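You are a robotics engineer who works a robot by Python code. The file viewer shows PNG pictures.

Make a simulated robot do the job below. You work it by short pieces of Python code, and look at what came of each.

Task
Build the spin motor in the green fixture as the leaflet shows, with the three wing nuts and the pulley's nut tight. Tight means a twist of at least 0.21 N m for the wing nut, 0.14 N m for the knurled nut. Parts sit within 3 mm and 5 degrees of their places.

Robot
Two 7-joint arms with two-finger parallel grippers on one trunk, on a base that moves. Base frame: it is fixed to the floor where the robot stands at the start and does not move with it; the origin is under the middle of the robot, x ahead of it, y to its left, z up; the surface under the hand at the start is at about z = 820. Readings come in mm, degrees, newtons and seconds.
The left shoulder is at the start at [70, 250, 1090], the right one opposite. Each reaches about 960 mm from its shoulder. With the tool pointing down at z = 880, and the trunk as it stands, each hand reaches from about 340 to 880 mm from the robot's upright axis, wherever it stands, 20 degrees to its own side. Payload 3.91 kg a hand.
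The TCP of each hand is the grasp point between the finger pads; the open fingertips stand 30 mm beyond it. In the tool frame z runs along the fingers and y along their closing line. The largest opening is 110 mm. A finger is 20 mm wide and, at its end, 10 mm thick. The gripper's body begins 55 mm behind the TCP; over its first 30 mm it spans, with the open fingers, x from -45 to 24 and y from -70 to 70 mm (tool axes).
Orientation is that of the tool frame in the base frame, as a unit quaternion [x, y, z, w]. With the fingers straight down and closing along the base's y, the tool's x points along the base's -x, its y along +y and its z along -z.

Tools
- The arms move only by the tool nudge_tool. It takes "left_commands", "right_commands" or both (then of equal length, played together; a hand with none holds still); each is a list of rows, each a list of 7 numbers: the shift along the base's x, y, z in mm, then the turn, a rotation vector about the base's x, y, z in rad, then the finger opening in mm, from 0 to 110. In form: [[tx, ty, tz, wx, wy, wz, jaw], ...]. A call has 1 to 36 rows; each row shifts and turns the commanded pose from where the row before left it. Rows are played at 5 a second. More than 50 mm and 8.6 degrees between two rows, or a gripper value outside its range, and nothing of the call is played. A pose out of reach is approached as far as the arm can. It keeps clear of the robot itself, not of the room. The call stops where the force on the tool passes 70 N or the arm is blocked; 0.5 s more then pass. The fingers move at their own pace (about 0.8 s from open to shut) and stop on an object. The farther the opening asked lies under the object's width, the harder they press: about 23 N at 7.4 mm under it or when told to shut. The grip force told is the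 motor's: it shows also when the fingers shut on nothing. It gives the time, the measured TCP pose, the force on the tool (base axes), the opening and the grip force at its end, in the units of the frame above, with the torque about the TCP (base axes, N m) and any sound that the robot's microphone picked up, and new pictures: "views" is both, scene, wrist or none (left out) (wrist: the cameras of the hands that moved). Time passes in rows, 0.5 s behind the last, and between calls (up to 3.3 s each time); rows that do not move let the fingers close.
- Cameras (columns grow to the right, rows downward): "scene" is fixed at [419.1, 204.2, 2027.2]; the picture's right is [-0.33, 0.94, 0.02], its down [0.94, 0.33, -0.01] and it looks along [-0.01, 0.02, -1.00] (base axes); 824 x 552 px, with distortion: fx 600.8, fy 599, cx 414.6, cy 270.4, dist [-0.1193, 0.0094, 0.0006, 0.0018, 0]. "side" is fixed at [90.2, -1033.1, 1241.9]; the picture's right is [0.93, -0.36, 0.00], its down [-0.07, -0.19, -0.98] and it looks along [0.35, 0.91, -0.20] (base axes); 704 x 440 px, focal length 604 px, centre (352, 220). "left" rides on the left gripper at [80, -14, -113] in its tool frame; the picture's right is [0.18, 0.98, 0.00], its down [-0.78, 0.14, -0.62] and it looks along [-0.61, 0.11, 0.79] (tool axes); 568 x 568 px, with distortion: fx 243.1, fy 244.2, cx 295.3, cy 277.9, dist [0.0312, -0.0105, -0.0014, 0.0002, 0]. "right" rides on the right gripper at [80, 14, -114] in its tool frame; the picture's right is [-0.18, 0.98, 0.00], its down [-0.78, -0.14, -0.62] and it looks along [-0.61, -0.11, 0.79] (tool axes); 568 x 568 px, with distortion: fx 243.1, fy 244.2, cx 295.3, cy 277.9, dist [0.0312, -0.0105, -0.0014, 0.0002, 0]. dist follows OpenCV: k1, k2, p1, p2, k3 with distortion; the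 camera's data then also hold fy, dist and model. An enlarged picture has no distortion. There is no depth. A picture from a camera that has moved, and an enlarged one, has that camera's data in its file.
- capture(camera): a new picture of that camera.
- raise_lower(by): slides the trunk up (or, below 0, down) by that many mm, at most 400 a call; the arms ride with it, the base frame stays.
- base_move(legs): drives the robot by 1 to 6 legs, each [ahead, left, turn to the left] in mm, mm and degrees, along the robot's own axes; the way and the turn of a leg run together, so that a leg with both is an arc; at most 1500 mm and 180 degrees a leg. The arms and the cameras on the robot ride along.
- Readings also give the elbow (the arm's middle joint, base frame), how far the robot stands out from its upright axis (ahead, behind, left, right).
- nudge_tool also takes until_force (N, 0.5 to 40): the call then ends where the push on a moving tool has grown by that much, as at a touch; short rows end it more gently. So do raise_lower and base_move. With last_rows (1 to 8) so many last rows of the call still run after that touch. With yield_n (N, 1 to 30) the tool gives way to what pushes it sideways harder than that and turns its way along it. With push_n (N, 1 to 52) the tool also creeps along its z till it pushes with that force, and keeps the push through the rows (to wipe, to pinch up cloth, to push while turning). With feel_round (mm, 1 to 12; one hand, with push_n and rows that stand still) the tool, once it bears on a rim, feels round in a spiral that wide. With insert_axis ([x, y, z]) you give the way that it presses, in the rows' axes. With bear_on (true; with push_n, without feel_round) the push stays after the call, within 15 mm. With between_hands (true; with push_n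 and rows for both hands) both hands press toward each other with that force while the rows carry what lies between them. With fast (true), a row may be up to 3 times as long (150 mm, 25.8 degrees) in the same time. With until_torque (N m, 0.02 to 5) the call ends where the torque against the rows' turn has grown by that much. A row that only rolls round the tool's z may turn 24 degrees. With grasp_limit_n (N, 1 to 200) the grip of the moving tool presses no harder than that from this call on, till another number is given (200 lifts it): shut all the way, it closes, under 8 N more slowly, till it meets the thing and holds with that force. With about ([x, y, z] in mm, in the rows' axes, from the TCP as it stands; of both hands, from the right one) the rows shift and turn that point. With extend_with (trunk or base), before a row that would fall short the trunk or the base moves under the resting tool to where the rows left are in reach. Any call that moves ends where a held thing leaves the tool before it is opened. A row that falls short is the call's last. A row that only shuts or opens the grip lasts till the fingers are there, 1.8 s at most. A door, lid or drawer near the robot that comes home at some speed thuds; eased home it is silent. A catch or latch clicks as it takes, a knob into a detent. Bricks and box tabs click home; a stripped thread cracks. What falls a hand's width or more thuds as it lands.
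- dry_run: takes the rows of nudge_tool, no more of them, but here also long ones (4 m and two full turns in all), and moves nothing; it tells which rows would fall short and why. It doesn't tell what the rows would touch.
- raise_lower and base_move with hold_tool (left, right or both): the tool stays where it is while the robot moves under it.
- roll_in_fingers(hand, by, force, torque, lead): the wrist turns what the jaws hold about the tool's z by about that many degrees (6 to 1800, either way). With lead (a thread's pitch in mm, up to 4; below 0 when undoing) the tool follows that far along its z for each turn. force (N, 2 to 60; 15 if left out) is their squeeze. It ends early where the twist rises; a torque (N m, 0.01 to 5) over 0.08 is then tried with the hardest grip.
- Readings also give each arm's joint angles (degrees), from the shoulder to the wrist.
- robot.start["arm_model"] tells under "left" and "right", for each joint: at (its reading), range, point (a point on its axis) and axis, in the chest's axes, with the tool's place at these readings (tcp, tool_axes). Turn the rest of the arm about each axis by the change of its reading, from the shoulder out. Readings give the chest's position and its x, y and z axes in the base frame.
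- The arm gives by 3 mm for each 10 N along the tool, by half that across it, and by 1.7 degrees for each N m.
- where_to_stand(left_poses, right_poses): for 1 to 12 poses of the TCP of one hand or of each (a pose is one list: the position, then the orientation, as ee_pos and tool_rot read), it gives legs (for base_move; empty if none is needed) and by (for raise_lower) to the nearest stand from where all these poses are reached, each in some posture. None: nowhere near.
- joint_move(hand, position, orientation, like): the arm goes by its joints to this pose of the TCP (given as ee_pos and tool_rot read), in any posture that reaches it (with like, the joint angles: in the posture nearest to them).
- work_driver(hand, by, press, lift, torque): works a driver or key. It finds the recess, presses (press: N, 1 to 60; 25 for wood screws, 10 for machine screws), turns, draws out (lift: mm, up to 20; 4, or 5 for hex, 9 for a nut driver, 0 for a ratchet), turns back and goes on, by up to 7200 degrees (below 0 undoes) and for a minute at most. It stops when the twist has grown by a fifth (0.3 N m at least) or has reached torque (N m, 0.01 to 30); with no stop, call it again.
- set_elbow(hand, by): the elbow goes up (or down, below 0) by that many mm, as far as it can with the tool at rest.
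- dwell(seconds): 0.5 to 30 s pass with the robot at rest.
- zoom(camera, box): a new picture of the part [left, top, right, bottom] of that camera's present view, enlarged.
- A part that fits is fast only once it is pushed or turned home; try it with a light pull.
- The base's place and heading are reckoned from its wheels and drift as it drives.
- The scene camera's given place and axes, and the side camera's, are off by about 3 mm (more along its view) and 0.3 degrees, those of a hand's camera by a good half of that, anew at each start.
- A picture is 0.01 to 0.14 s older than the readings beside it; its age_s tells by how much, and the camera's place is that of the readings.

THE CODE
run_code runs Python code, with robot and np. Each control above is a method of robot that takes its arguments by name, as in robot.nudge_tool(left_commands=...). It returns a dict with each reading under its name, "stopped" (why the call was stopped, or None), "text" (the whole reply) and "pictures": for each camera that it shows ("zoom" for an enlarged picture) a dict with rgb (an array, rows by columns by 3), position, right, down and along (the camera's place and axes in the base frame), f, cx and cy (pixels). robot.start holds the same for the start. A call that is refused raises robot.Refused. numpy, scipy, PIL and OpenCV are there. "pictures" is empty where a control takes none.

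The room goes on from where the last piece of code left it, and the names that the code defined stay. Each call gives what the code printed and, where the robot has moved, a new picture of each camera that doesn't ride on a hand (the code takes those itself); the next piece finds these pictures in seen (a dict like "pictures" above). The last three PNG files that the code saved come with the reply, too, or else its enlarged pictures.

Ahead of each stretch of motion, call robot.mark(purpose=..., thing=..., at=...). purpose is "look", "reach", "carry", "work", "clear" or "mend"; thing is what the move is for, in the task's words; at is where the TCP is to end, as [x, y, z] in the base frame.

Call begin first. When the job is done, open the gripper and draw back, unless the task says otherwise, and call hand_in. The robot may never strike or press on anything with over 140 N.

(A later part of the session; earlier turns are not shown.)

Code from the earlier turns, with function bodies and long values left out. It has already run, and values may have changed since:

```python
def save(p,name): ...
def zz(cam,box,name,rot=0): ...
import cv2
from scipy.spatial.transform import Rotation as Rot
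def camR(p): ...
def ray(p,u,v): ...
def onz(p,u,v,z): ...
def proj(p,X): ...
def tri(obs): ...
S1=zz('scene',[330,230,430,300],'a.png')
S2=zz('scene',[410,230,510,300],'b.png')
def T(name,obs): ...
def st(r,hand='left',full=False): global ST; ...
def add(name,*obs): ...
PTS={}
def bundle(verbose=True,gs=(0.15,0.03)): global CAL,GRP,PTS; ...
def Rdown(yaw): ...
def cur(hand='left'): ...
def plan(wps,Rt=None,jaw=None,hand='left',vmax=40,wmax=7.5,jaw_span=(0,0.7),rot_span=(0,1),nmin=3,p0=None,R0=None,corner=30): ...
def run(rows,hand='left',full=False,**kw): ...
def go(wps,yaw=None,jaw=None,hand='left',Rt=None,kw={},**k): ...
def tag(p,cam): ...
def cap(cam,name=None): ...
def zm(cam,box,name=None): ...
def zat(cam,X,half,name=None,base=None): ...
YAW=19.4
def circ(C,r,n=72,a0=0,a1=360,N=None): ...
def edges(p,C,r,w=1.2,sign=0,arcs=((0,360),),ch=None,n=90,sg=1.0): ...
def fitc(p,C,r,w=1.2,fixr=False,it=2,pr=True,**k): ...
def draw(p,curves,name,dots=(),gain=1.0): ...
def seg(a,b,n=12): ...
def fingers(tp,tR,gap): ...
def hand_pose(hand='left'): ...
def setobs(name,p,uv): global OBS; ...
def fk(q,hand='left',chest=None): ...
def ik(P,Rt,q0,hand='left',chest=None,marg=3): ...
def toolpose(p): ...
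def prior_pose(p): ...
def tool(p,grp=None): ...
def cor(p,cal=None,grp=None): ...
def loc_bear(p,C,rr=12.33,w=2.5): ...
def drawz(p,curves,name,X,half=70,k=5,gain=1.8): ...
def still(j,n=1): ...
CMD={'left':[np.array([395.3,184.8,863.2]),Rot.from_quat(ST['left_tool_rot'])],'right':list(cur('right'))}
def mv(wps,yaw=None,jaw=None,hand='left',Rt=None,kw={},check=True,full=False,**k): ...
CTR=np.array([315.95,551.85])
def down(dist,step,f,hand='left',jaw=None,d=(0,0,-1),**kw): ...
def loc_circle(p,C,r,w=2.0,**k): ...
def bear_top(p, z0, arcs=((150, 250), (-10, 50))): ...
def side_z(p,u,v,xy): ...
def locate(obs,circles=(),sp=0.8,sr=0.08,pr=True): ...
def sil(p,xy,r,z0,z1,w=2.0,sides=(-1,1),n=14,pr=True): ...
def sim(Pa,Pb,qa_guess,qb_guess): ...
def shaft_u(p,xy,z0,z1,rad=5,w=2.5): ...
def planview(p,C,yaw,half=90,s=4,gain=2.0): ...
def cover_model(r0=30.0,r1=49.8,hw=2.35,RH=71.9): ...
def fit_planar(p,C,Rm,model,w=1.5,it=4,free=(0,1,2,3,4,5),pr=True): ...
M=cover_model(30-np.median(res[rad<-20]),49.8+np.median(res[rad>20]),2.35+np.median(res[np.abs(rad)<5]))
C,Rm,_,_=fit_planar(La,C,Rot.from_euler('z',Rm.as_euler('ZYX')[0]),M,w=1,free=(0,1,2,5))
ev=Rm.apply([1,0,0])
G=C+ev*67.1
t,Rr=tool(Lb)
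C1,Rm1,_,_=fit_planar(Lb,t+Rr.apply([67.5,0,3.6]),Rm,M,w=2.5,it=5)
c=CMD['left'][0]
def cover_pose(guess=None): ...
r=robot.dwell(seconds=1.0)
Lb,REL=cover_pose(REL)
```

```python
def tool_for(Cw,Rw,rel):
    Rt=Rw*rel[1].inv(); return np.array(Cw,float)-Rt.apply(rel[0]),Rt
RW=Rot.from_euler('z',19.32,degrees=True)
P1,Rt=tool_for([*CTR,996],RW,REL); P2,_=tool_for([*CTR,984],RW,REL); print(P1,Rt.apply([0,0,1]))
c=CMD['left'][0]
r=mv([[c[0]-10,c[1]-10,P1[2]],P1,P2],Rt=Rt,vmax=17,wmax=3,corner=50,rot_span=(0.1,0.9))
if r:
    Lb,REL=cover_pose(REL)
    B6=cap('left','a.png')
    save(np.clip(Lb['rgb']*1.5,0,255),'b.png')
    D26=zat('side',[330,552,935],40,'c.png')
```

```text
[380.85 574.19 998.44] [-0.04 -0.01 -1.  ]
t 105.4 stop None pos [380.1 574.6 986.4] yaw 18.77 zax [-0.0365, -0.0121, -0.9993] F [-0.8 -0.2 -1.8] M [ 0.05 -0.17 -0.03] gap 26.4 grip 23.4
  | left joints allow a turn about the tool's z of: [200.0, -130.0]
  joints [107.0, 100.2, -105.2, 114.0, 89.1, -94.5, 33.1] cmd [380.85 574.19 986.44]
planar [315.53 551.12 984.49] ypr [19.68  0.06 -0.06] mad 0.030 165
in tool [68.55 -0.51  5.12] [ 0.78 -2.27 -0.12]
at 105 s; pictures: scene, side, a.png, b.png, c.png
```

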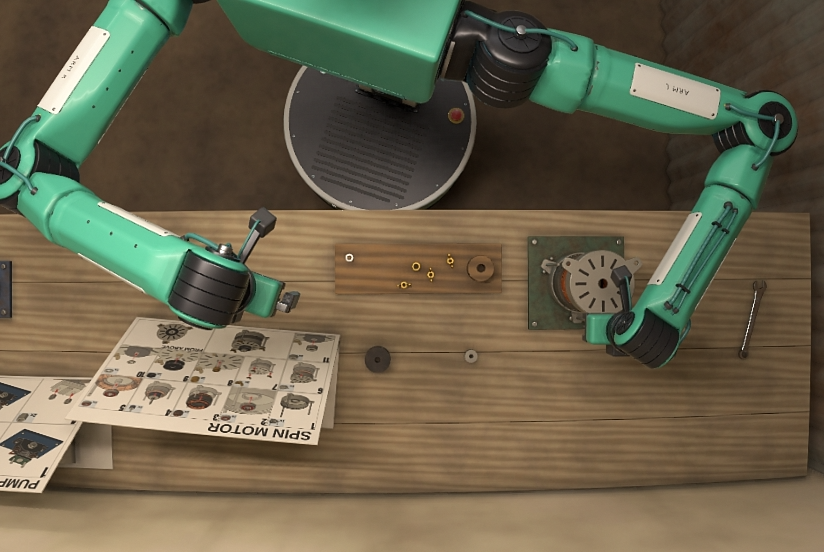

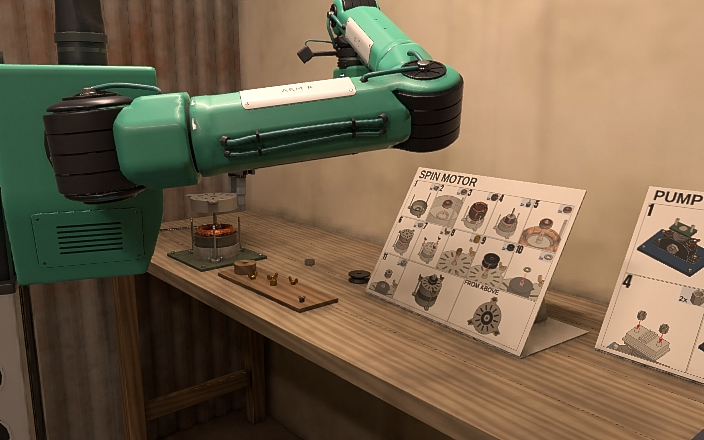

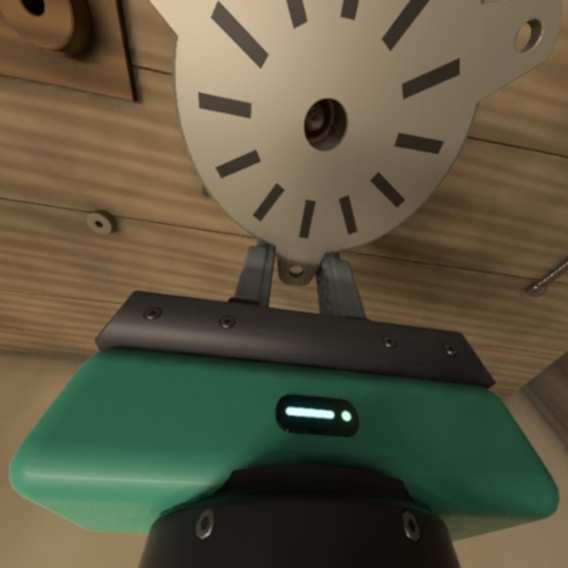

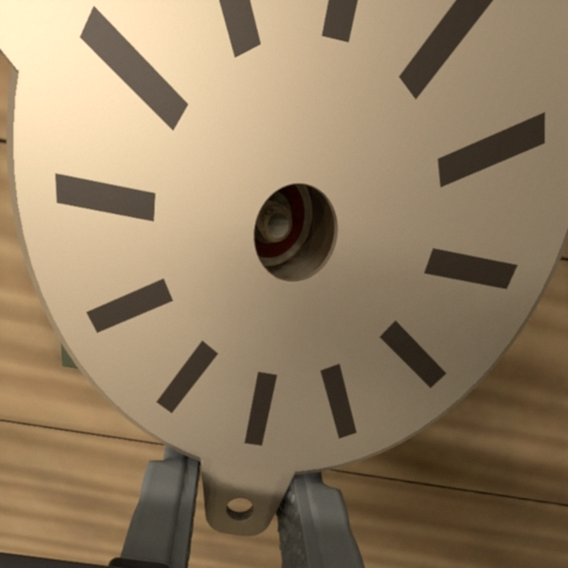

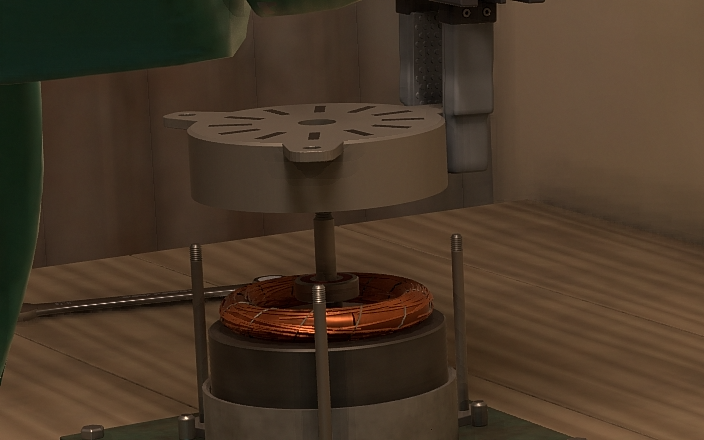

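```python
def cover_world(z):
    S=zat('scene',[*CTR,z],46); D=zat('side',[330,552,z-20],37)
    L,rel=cover_pose(REL); t,Rr=tool(L); Cw=t+Rr.apply(rel[0]); Rw=Rr*rel[1]
    m,rt=sil(D,CTR,59.4,Cw[2]-27,Cw[2]-12,w=3)
    C1,R1_,_,_=fit_planar(S,Cw,Rw,M,w=2.5,it=5,free=(0,1,5))
    C2,R2_,_,_=fit_planar(S,C1+[0,0,1],R1_,M,w=1,it=3,free=(0,1,5),pr=False)
    print('per mm of z',C2-C1)
    return S,D,L,rel,Cw,Rw,C1,R1_,m
S8,D27,Lb,REL,Cw,Rw,C1,R1_,m=cover_world(984)
t,Rr=tool(Lb)
print('tip in hand picture',proj(cor(Lb),[316.3,551.75,947.8]))
drawz(D27,[circ(Cw,58.6,100),circ(Cw-[0,0,30.5],59.4,100)],'b.png',Cw-[0,0,15],half=110,k=3,gain=2)
draw(S8,[circ(C1,58.6,100)]+[circ(C1+R1_.apply([71.9*np.cos(a),71.9*np.sin(a),0]),4.1,14) for a in np.radians([0,120,240])],'a.png',gain=1.4)
```

```text
planar [315.53 551.12 984.49] ypr [19.68  0.08 -0.05] mad 0.030 165
in tool [68.55 -0.51  5.12] [ 0.78 -2.25 -0.11]
sil z 957.4899240543706 972.4899240543706 {-1: np.float64(-0.45), 1: np.float64(-0.08)} mid -0.26 rt [ 0.99 -0.14]
planar [315.52 551.62 984.49] ypr [19.75  0.08 -0.05] mad 0.030 155
per mm of z [ 0.1  -0.33  1.  ]
tip in hand picture [281.48 227.68]
at 105 s; pictures: b.png, a.png
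```

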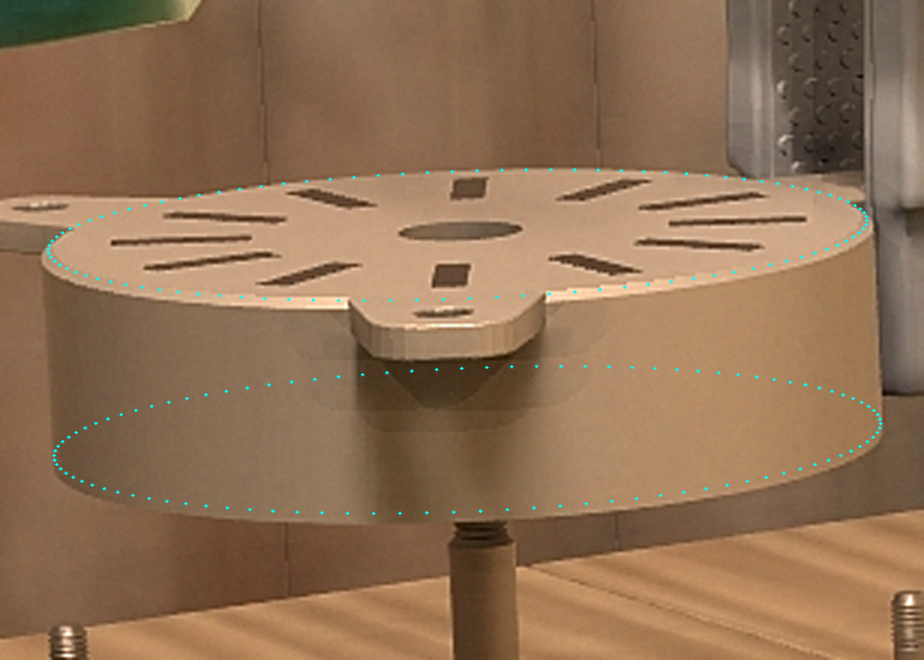

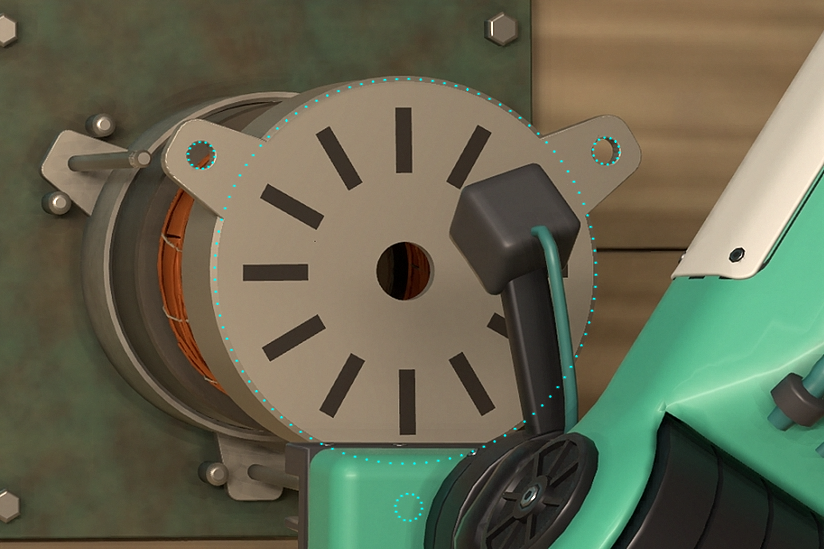

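```python
def move_held(Cnow,Rnow,Cto,Rto,rel,**k):
    t0,R0=tool_for(Cnow,Rnow,rel); t1,R1=tool_for(Cto,Rto,rel)
    c,Rc=CMD['left']; return c+(t1-t0),(R1*R0.inv())*Rc
Pn,Rn=move_held([315.55,551.6,984.5],Rot.from_euler('ZYX',[19.72,0.07,-0.05],degrees=True),[*CTR,931],RW,REL)
c=CMD['left'][0]
r=mv([[Pn[0],Pn[1],c[2]-8],Pn],Rt=Rn,vmax=6,rot_span=(0,0.3),kw=dict(until_force=5))
S8,D27,Lb,REL,Cw,Rw,C1,R1_,m=cover_world(931)
drawz(D27,[circ(Cw,58.6,100),circ(Cw-[0,0,32],59.4,100)],'b.png',Cw-[0,0,15],half=125,k=3,gain=2)
draw(S8,[circ(C1,58.6,100)]+[circ(C1+R1_.apply([71.9*np.cos(a),71.9*np.sin(a),0]),4.1,14) for a in np.radians([0,120,240])],'a.png',gain=1.4)
save(np.clip(Lb['rgb']*1.5,0,255),'c.png')
```

```text
t 108.3 stop None pos [381.6 572.3 932.8] yaw 18.30 zax [-0.0326, -0.0113, -0.9994] F [ 0.5 -0.5 -2.2] M [ 0.07 -0.15 -0.01] gap 26.4 grip 22.9
  | left joints allow a turn about the tool's z of: [200.0, -140.0]
  joints [102.0, 99.4, -109.3, 113.5, 86.3, -85.7, 32.9] cmd [381.41 573.99 933.02]
planar [317.57 550.09 930.81] ypr [19.15 -0.19 -0.1 ] mad 0.030 165
in tool [68.55 -0.52  5.11] [ 0.78 -2.26 -0.11]
sil z 903.8108712687654 918.8108712687654 {-1: np.float64(-2.48), 1: np.float64(1.72)} mid -0.38 rt [ 0.99 -0.14]
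planar [316.86 550.41 930.81] ypr [19.22 -0.19 -0.1 ] mad 0.030 154
per mm of z [ 0.09 -0.31  1.  ]
at 108 s; pictures: scene, side, b.png, a.png, c.png
```

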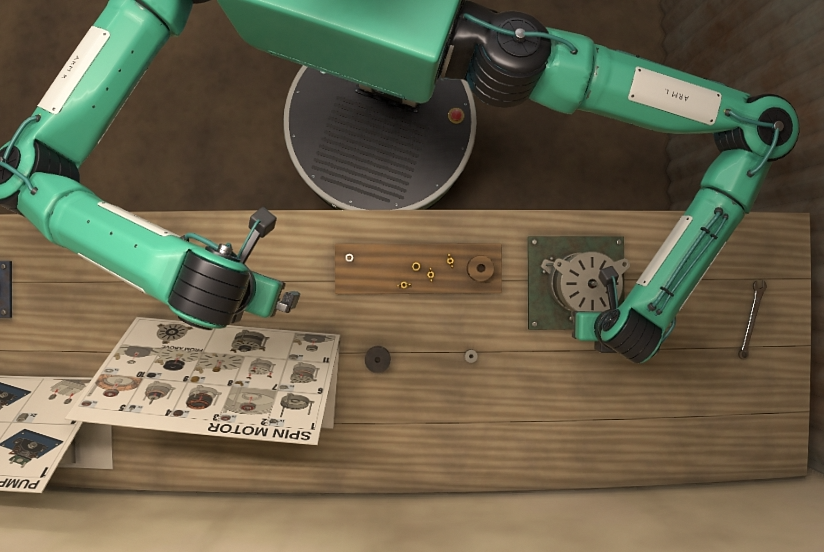

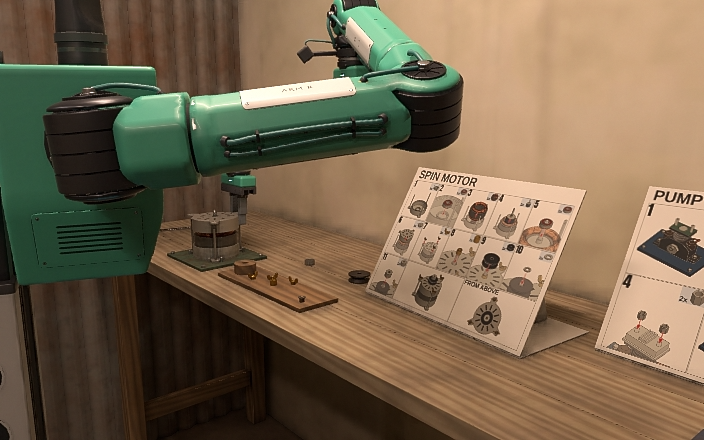

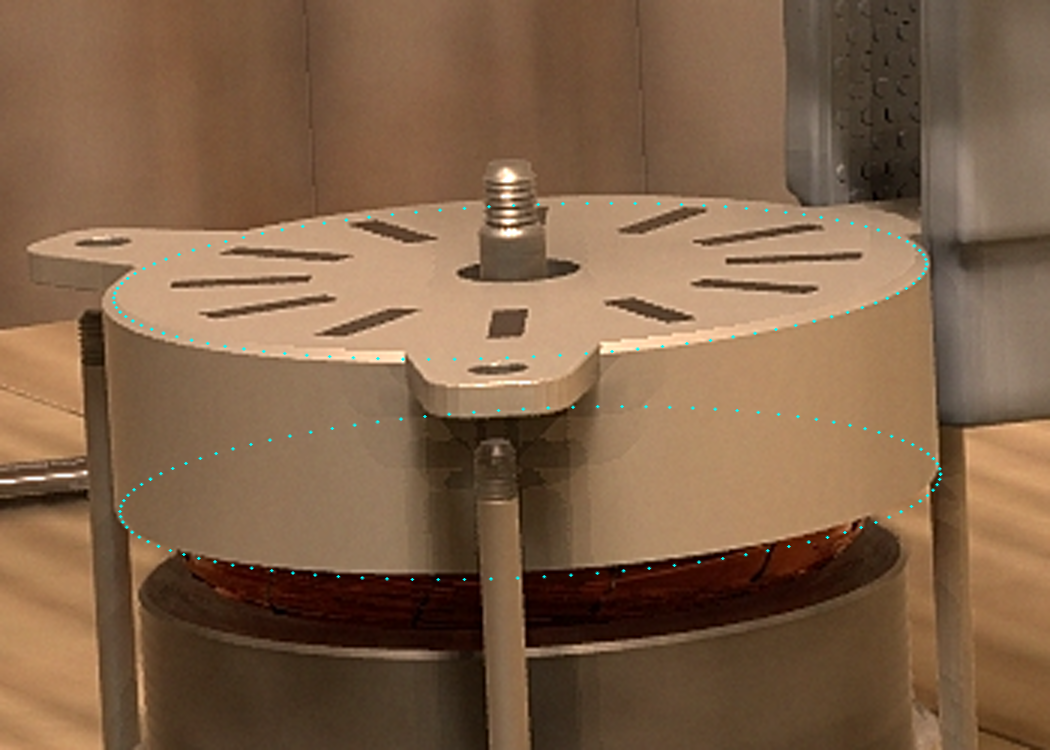

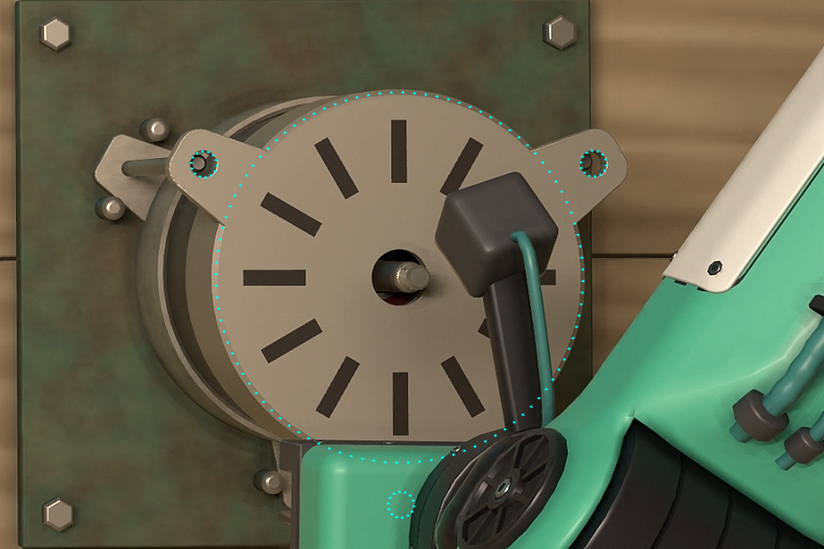

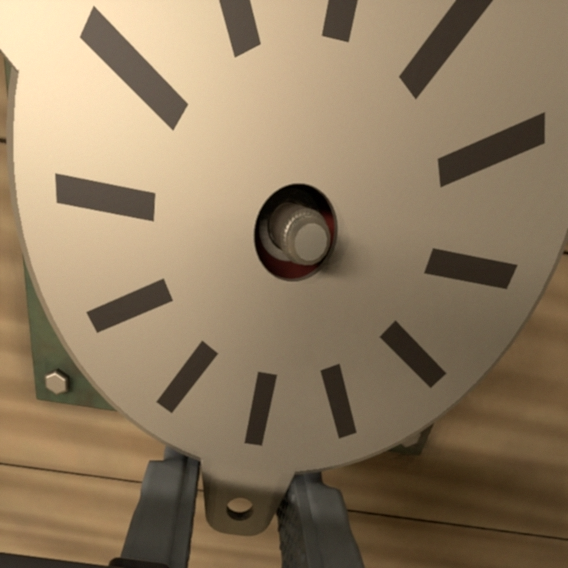

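```python
Lz=zm('left',[280,80,380,180]); q=cor(Lz)
dz=931.7-Cw[2]
Ct,r_,_=fitc(Lz,onz(cor(Lb),311,242.5,947.8-dz),2.4,w=0.8,it=3,sign=-1)
print('cover - tip',Cw[:2]-Ct[:2])
Cs,r_,_=fitc(S8,[316.3,551.7,947.8],2.4,w=1.2,it=3,sign=-1)
draw(Lz,[circ(Ct,r_,24),circ(Cw,8.4,40)],'a.png',gain=1.6)
ob=[(Lb,'b3',54.5,382.5)]
print(onz(cor(Lb),54.5,382.5,PTS['b3'][2]-dz)-PTS['b3'])
```

```text
fit [317.02 551.12 946.91] r 2.97 mad 0.02 n 81 uv [304.63 281.3 ]
cover - tip [ 0.55 -1.03]
fit [316.37 550.97 947.8 ] r 2.90 mad 0.08 n 77 uv [419.2  276.94]
[ 0.45 -0.54 -0.89]
at 108 s; pictures: a.png
```

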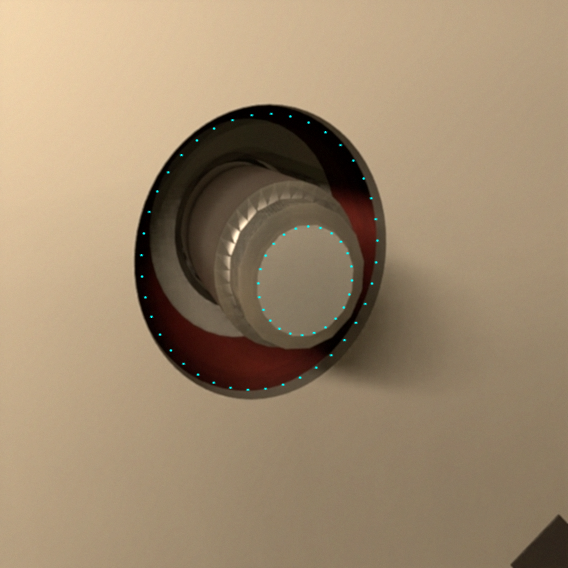

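```python
c=CMD['left'][0]
r=mv([c+[-0.9,1.15,-4.0]],vmax=2,kw=dict(until_force=4))
S8,D27,Lb,REL,Cw,Rw,C1,R1_,m=cover_world(928)
drawz(D27,[circ(Cw,58.6,100),circ(Cw-[0,0,32],59.4,100)],'b.png',Cw-[0,0,15],half=125,k=3,gain=2)
Lz=zm('left',[280,80,380,180]); dz=927.7-Cw[2]
Ct,r_,_=fitc(Lz,[Cw[0],Cw[1],947.8-dz],2.95,w=1.2,it=4,sign=-1)
print('cover - tip',Cw[:2]-Ct[:2])
save(cv2.resize(np.clip(S8['rgb'][100:240,150:650]*1.6,0,255).astype(np.uint8),None,fx=2,fy=2,interpolation=cv2.INTER_CUBIC),'a.png')
```

```text
t 109.3 stop None pos [380.8 574.  929.3] yaw 18.30 zax [-0.0326, -0.0113, -0.9994] F [-1.   0.3 -2.4] M [ 0.04 -0.2   0.02] gap 26.4 grip 23.2
  | left joints allow a turn about the tool's z of: [200.0, -140.0]
  joints [101.6, 99.6, -109.6, 113.4, 86.1, -85.0, 32.7] cmd [380.51 575.14 929.02]
planar [316.05 551.74 926.38] ypr [19.16 -0.25 -0.07] mad 0.030 165
in tool [68.55 -0.52  5.12] [ 0.78 -2.27 -0.12]
sil z 899.378316880928 914.378316880928 {-1: np.float64(-2.48), 1: np.float64(0.15)} mid -1.16 rt [ 0.99 -0.14]
planar [315.54 551.89 926.38] ypr [19.2  -0.25 -0.07] mad 0.029 153
per mm of z [ 0.09 -0.31  1.  ]
fit [316.86 551.35 946.48] r 2.98 mad 0.02 n 81 uv [281.12 298.48]
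cover - tip [-0.81  0.39]
at 109 s; pictures: scene, side, b.png, a.png
```

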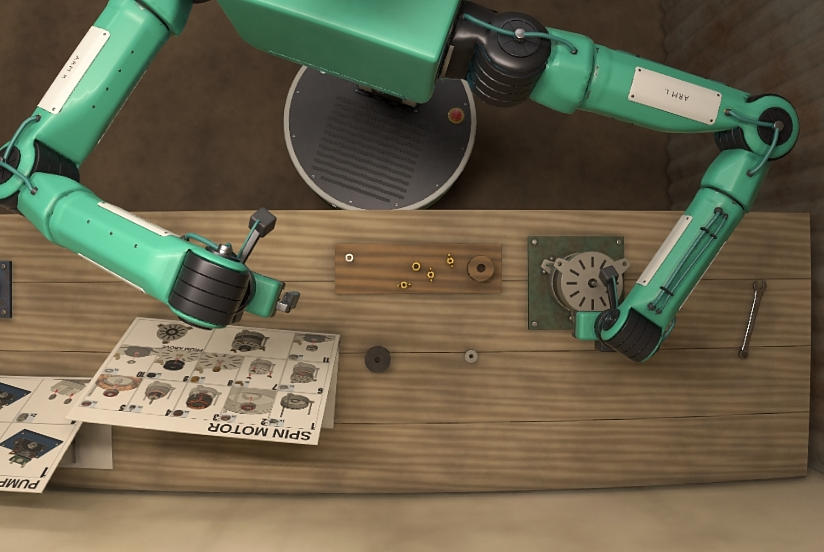

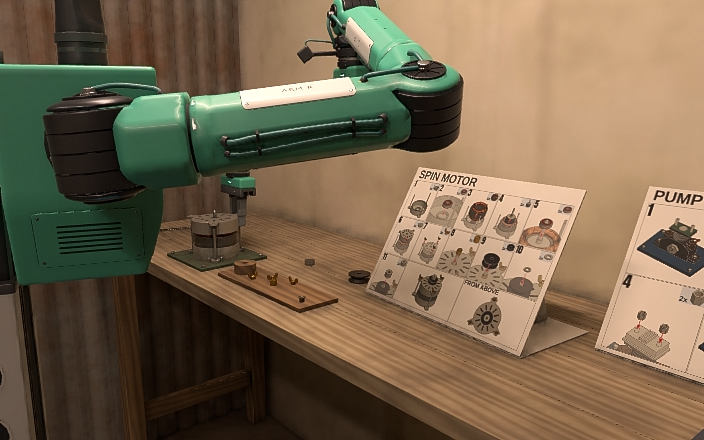

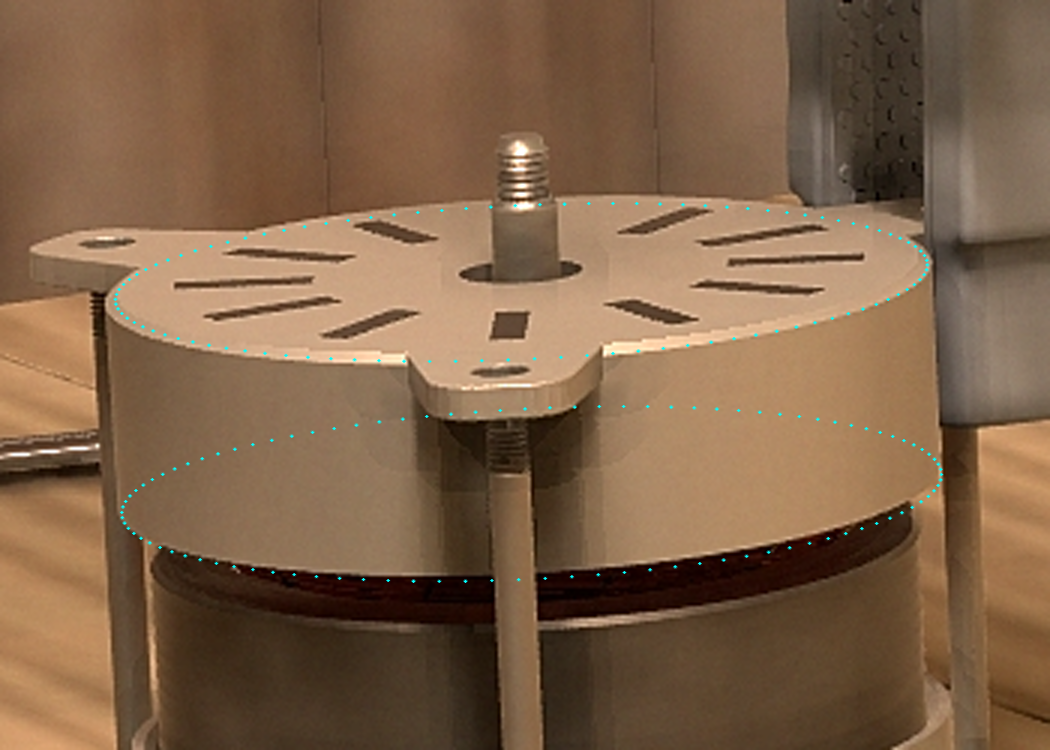

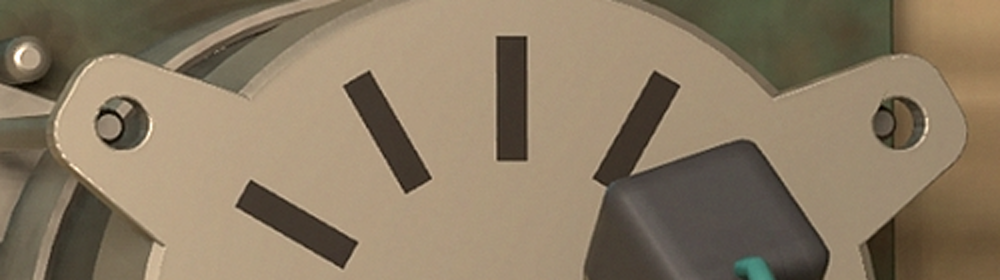

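```python
c=CMD['left'][0]
r=mv([c+[0.35,-0.15,-1.0]],vmax=2,nmin=2)
r=down(19,1.2,8)
S8,D27,Lb,REL,Cw,Rw,C1,R1_,m=cover_world(913)
drawz(D27,[circ(Cw,58.6,100),circ(Cw-[0,0,32],59.4,100)],'b.png',Cw-[0,0,15],half=125,k=3,gain=2)
save(np.clip(S8['rgb']*1.5,0,255),'a.png')
```

```text
t 109.9 stop None pos [380.8 574.1 928.2] yaw 18.30 zax [-0.0326, -0.0113, -0.9994] F [ 0.   1.1 -2.5] M [ 0.07 -0.18  0.01] gap 26.4 grip 23.1
  | left joints allow a turn about the tool's z of: [200.0, -140.0]
  joints [101.5, 99.5, -109.6, 113.4, 86.0, -84.9, 32.7] cmd [380.86 574.99 928.02]
t 113.5 stop stopped in row 15 (left hand): the force on the tool changed by as much as was asked; the commanded pose now lies on the row's line, as far along as the tool got pos [380.6 573.6 915. ] yaw 18.31 zax [-0.0369, -0.01, -0.9993] F [ 0.5 -0.3 -1.3] M [ 0.01 -0.07  0.06] gap 26.4 grip 23.0
  | left joints allow a turn about the tool's z of: [200.0, -140.0]
  | stopped in row 15 (left hand): the force on the tool changed by as much as was asked; the commanded pose now lies on the row's line, as far along as the tool got
planar [316.01 550.62 912.69] ypr [19.1   0.03 -0.03] mad 0.030 165
in tool [68.6  -0.5   5.08] [ 0.76 -2.22 -0.11]
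sil z 885.6920999451687 900.6920999451687 {-1: np.float64(-2.48), 1: np.float64(0.38)} mid -1.05 rt [ 0.99 -0.14]
planar [315.78 551.74 912.69] ypr [19.24  0.03 -0.03] mad 0.031 158
per mm of z [ 0.09 -0.31  1.  ]
at 113 s; pictures: scene, side, b.png, a.png
```

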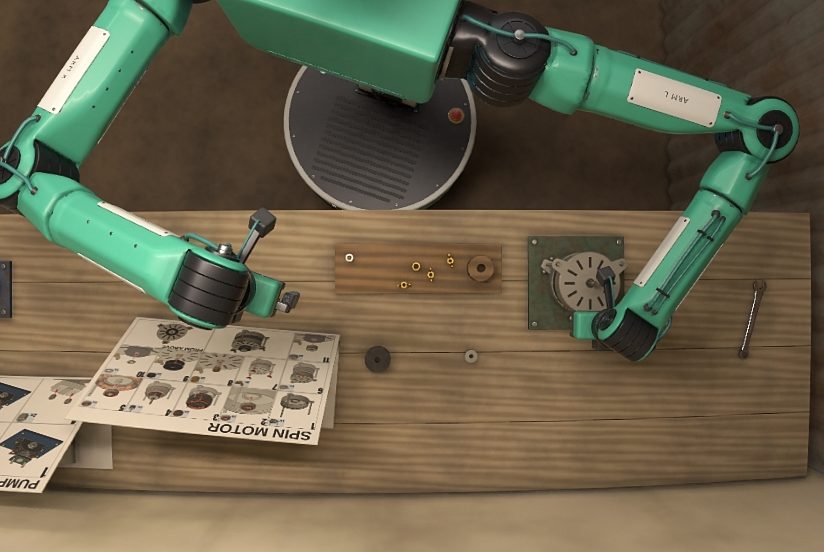

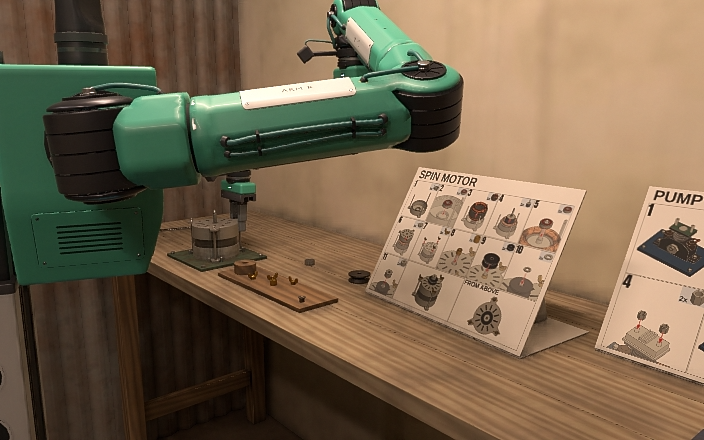

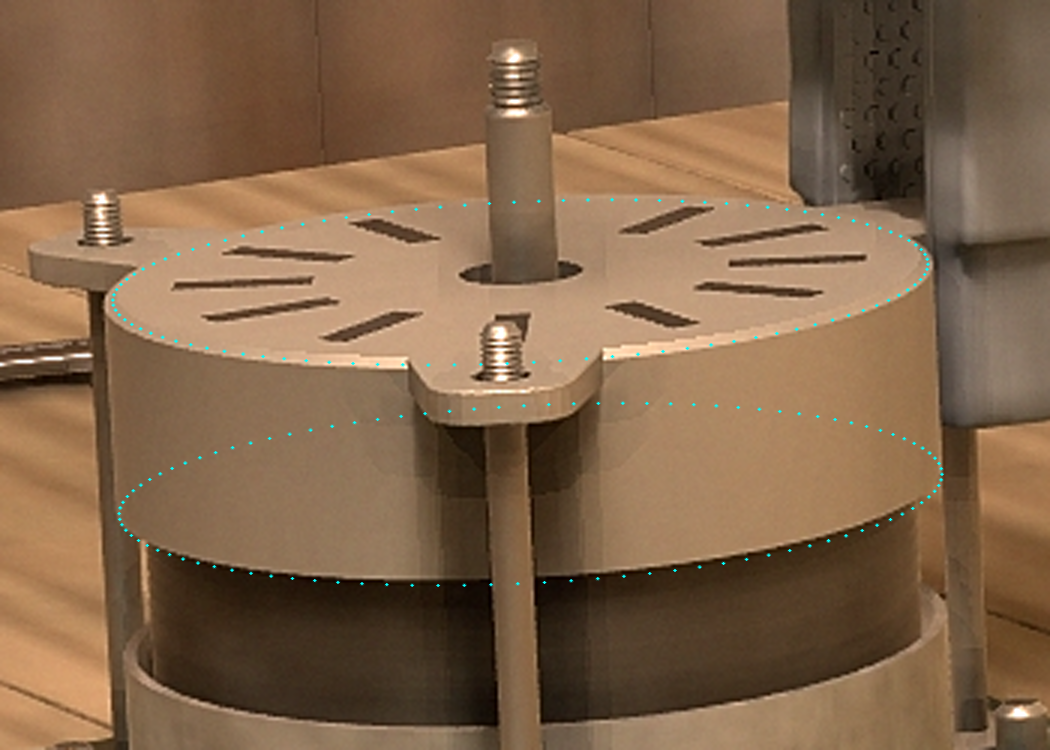

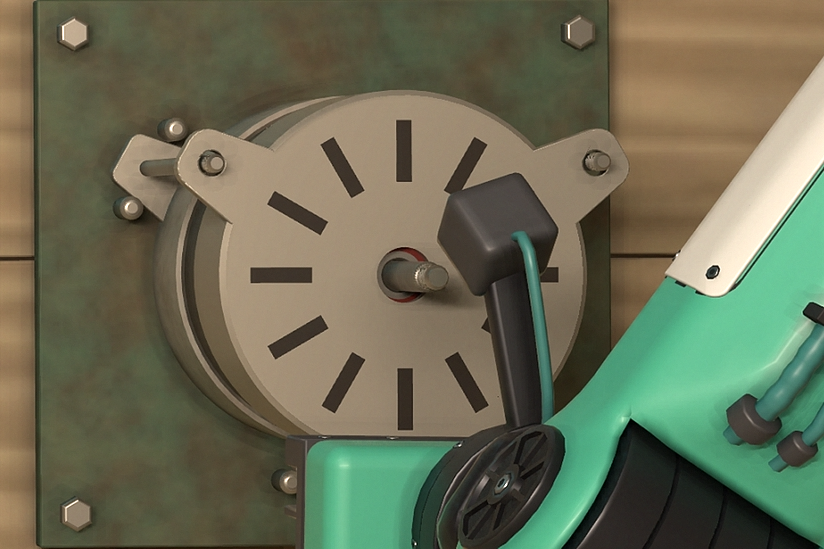

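```python
CMD['left'][0]=np.array([380.7,574.6,915.0])
robot.mark(purpose='work',thing='press the top cover home',at=[316,551.8,943])
r=run(still(38,2))
r=mv([[382,575,953],[316,551.8,953],[316,551.8,948]],YAW,30,vmax=16,corner=8,jaw_span=(0.5,0.9),rot_span=(0.3,1))
r=down(22,2,30)
La=zm('left',[150,90,450,390]); t,Rr=tool(La); print(t)
save(np.clip(La['rgb']*1.5,0,255),'a.png')
D28=zat('side',[330,552,893],37)
drawz(D28,[circ([*CTR,913],58.6,100),circ([*CTR,881],59.4,100)],'b.png',[*CTR,898],half=125,k=3,gain=2)
```

```text
t 114.8 stop None pos [380.1 573.8 913.6] yaw 18.30 zax [-0.0326, -0.0113, -0.9994] F [-0.5  0.  -0.4] M [-0.04 -0.02  0.  ] gap 37.7 grip 0.0
  | left joints allow a turn about the tool's z of: [200.0, -140.0]
t 117.2 stop None pos [316.7 550.7 945.2] yaw 19.23 zax [0.002, 0.0003, -1.0] F [-0.5  0.6 -0.2] M [ 0.02  0.   -0.01] gap 30.1 grip 0.1
  | left joints allow a turn about the tool's z of: [200.0, -130.0]
  joints [102.0, 110.2, -106.8, 125.4, 83.3, -87.7, 35.1] cmd [316.  551.8 948. ]
t 119.5 stop stopped in row 9 (left hand): the force on the tool changed by as much as was asked; the commanded pose now lies on the row's line, as far along as the tool got pos [316.  552.8 944.1] yaw 19.23 zax [0.002, 0.0003, -1.0] F [1.8 1.2 2.5] M [ 0.07  0.02 -0.01] gap 30.1 grip 0.0
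  | left joints allow a turn about the tool's z of: [200.0, -130.0]
  | stopped in row 9 (left hand): the force on the tool changed by as much as was asked; the commanded pose now lies on the row's line, as far along as the tool got
[316.81 552.55 944.67]
at 119 s; pictures: scene, side, a.png, b.png
```

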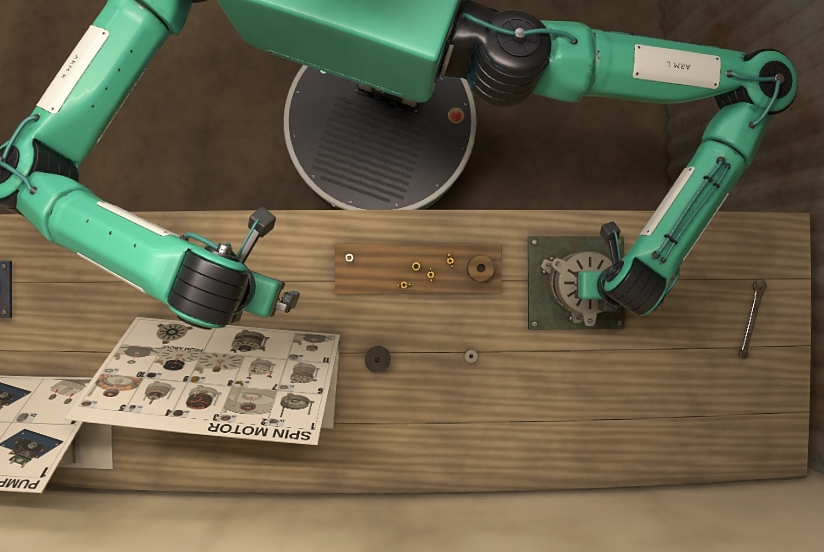

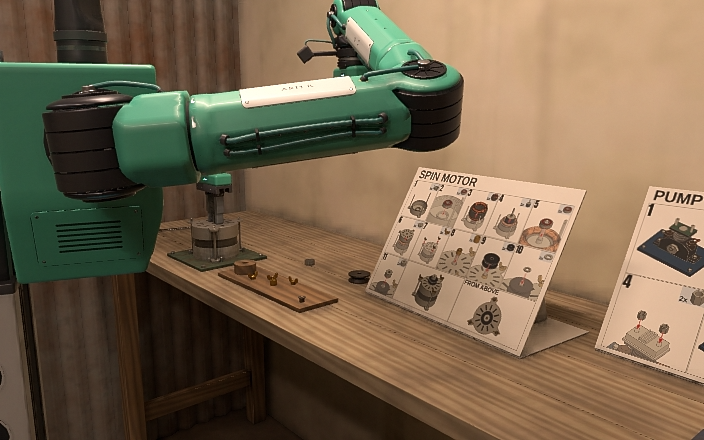

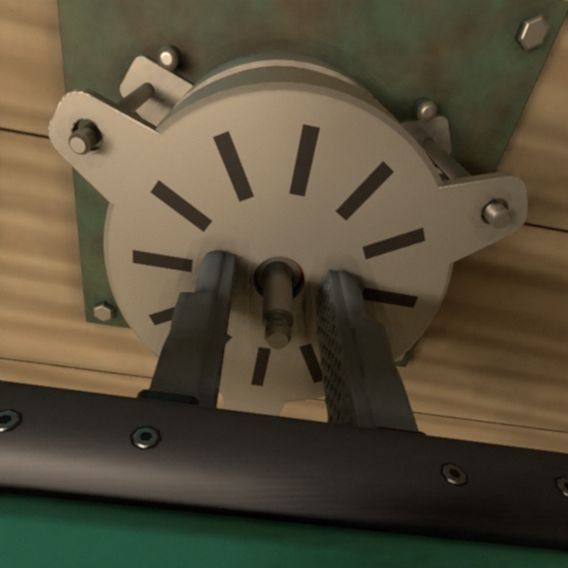

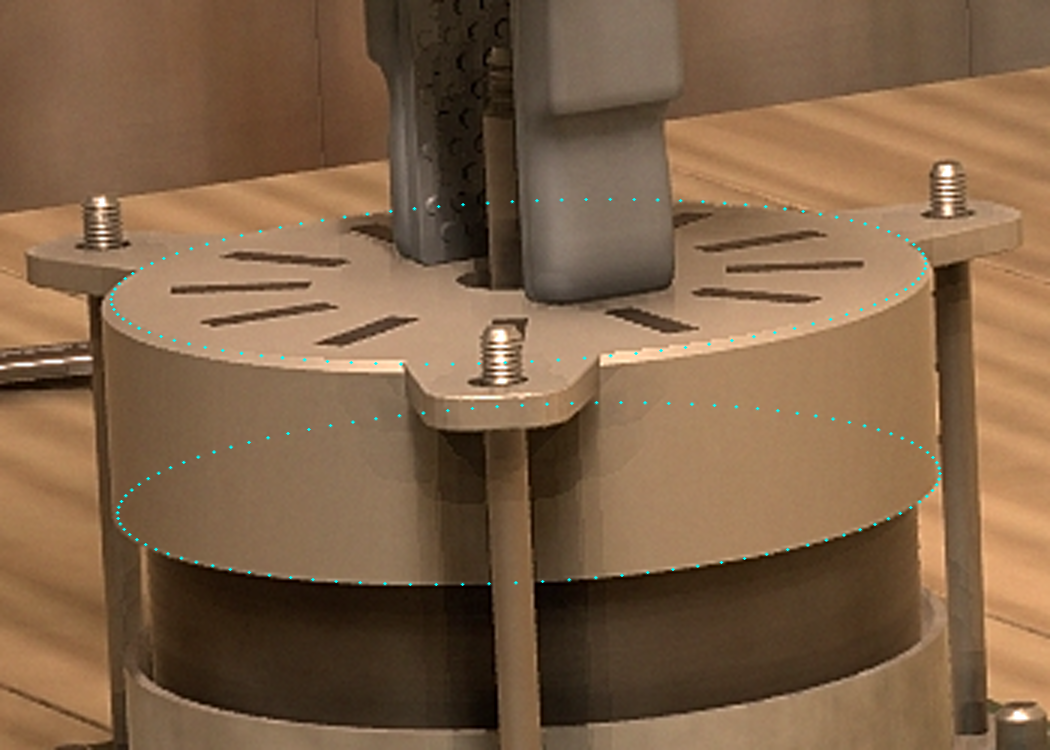

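```python
LCOV=La
def az(a,b): d=b-a; return np.degrees(np.arctan2(d[1],d[0]))
WY={}
for k,(p,a,b) in dict(wn3=(S2,(322.5,190),(349.5,295)),wn2=(S2,(180,297),(187,406)),wn1=(S1,(544,436),(654,426))).items():
    A=onz(cor(p),*a,845);B=onz(cor(p),*b,845); WY[k]=az(A,B); print(k,WY[k],np.linalg.norm(A-B),(A+B)/2,PTS[k])
CMD['left'][0]=np.array([316.3,552,944.0])
w=PTS['wn3']
robot.mark(purpose='reach',thing='first wing nut',at=[float(w[0]),float(w[1]),860.5])
r=mv([[316.3,552,1000],[w[0],w[1]+8,960],[w[0],w[1],885]],WY['wn3'],22,corner=16,jaw_span=(0.3,0.8),rot_span=(0.2,0.9),vmax=35)
if r:
    La=zm('left',[245,190,345,290]); t,Rr=tool(La); print(t)
    draw(La,[circ(w,6,30),circ(w,3.2,20)]+fingers(t,Rr,22),'a.png',gain=1.7)
    D29=zat('side',[370,270,850],37,'b.png')
```

```text
wn3 33.52547521735352 27.462475190936857 [359.66 292.43 845.  ] [359.4  292.52 837.13]
wn2 22.76837175335553 27.636535221356933 [398.41 264.92 845.  ] [398.11 264.85 837.16]
wn1 114.27021755052199 27.905666526770677 [434.82 221.18 845.  ] [434.69 221.1  837.13]
t 122.6 stop None pos [360.9 292.3 885.9] yaw 33.46 zax [-0.0033, -0.0031, -1.0] F [ 0.2 -0.7  0. ] M [-0.05 -0.02  0.  ] gap 22.1 grip 0.0
  | left joints allow a turn about the tool's z of: [280.0, -70.0]
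  joints [89.0, 70.5, -112.1, 138.4, 72.2, -75.1, 103.8] cmd [359.4  292.52 885.  ]
[360.69 291.67 885.45]
at 123 s; pictures: scene, side, a.png, b.png
```

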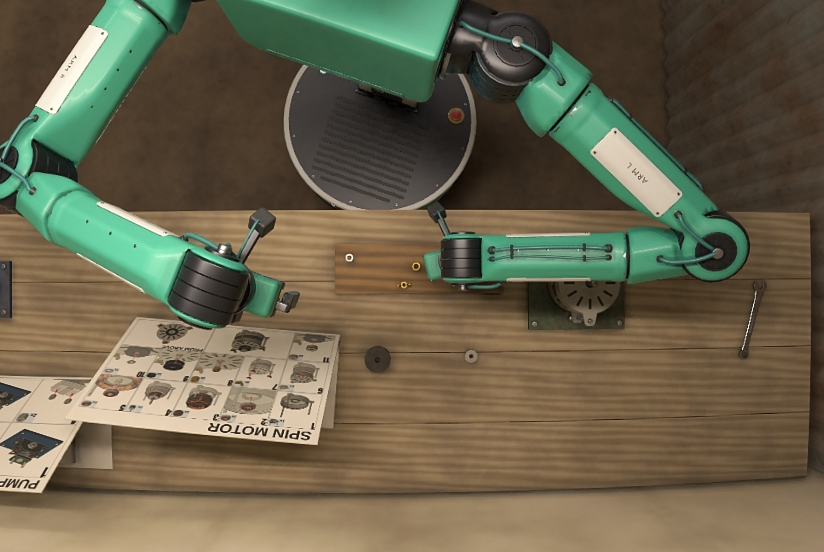

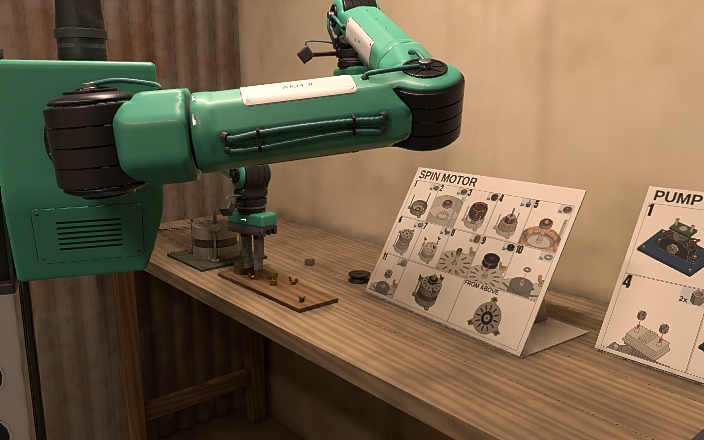

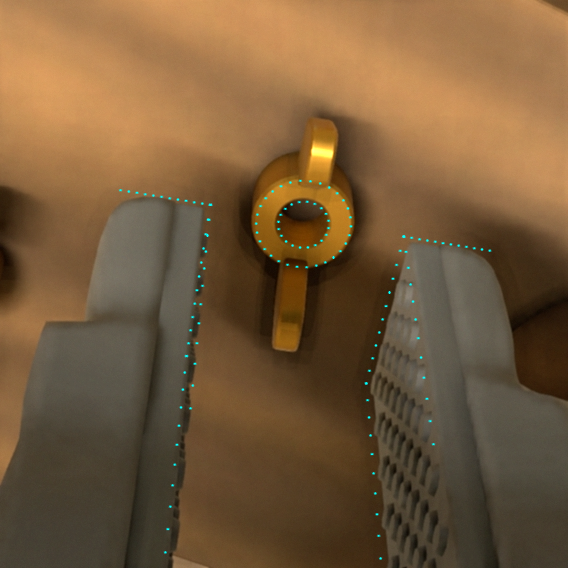

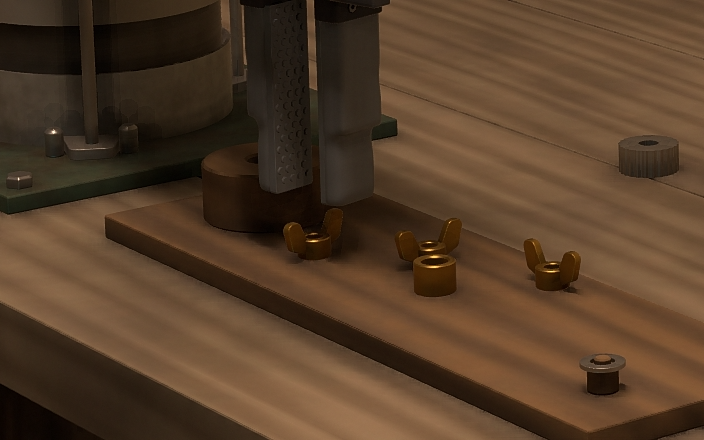

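```python
def hub(p,Cg,w=1.3):
    """centre of the wing nut's hub top (outer edge beside the wings) at the given height"""
    t,Rr=tool(p); y=np.degrees(np.arctan2(*(-Rr.apply([1,0,0]))[1::-1]))
    C,r_,_=fitc(p,Cg,3.3,w=w,it=4,sign=1,arcs=((y+95,y+265),),pr=False,ch=[1,0.5,-0.5])
    C2,r2,_=fitc(p,Cg,6.0,w=w,it=4,sign=-1,arcs=((y+25,y+155),(y+205,y+335)),pr=False,ch=[1,0.5,-0.5])
    print('hub bore',C,'%.2f'%r_,'outer',C2,'%.2f'%r2,'in tool',Rr.inv().apply(C-t),Rr.inv().apply(C2-t))
    return C,C2
C,C2=hub(La,w)
CMD['left'][0]=t.copy()
r=mv([[C2[0],C2[1],872],[C2[0],C2[1],861.8]],jaw=20,vmax=8)
La=zm('left',[245,200,345,300]); t,Rr=tool(La); print(t)
D29=zat('side',[370,270,850],37)
C,C2=hub(La,w,w=1.8)
draw(La,[circ(C2,6,30),circ(C,3.3,20)]+fingers(t,Rr,20),'a.png',gain=1.7)
drawz(D29,fingers(t,Rr,20)+[circ(w,6,20)],'b.png',w,half=50,k=6,gain=2.5)
```

```text
hub bore [359.28 292.31 837.13] 3.40 outer [359.29 292.21 837.13] 6.39 in tool [ 0.57  1.38 48.32] [ 0.62  1.29 48.32]
t 124.1 stop None pos [357.3 291.7 860.7] yaw 33.46 zax [-0.0008, -0.0044, -1.0] F [-0.1 -0.2  0.2] M [-0.01 -0.03 -0.01] gap 20.3 grip 0.0
  | left joints allow a turn about the tool's z of: [280.0, -70.0]
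  joints [85.7, 69.6, -113.4, 137.2, 68.1, -72.8, 104.8] cmd [359.29 292.21 861.8 ]
[358.39 291.45 861.12]
hub bore [359.14 292.28 837.13] 3.58 outer [358.82 291.99 837.13] 6.45 in tool [-1.16  0.32 23.99] [-0.73  0.26 23.99]
at 124 s; pictures: scene, side, a.png, b.png
```

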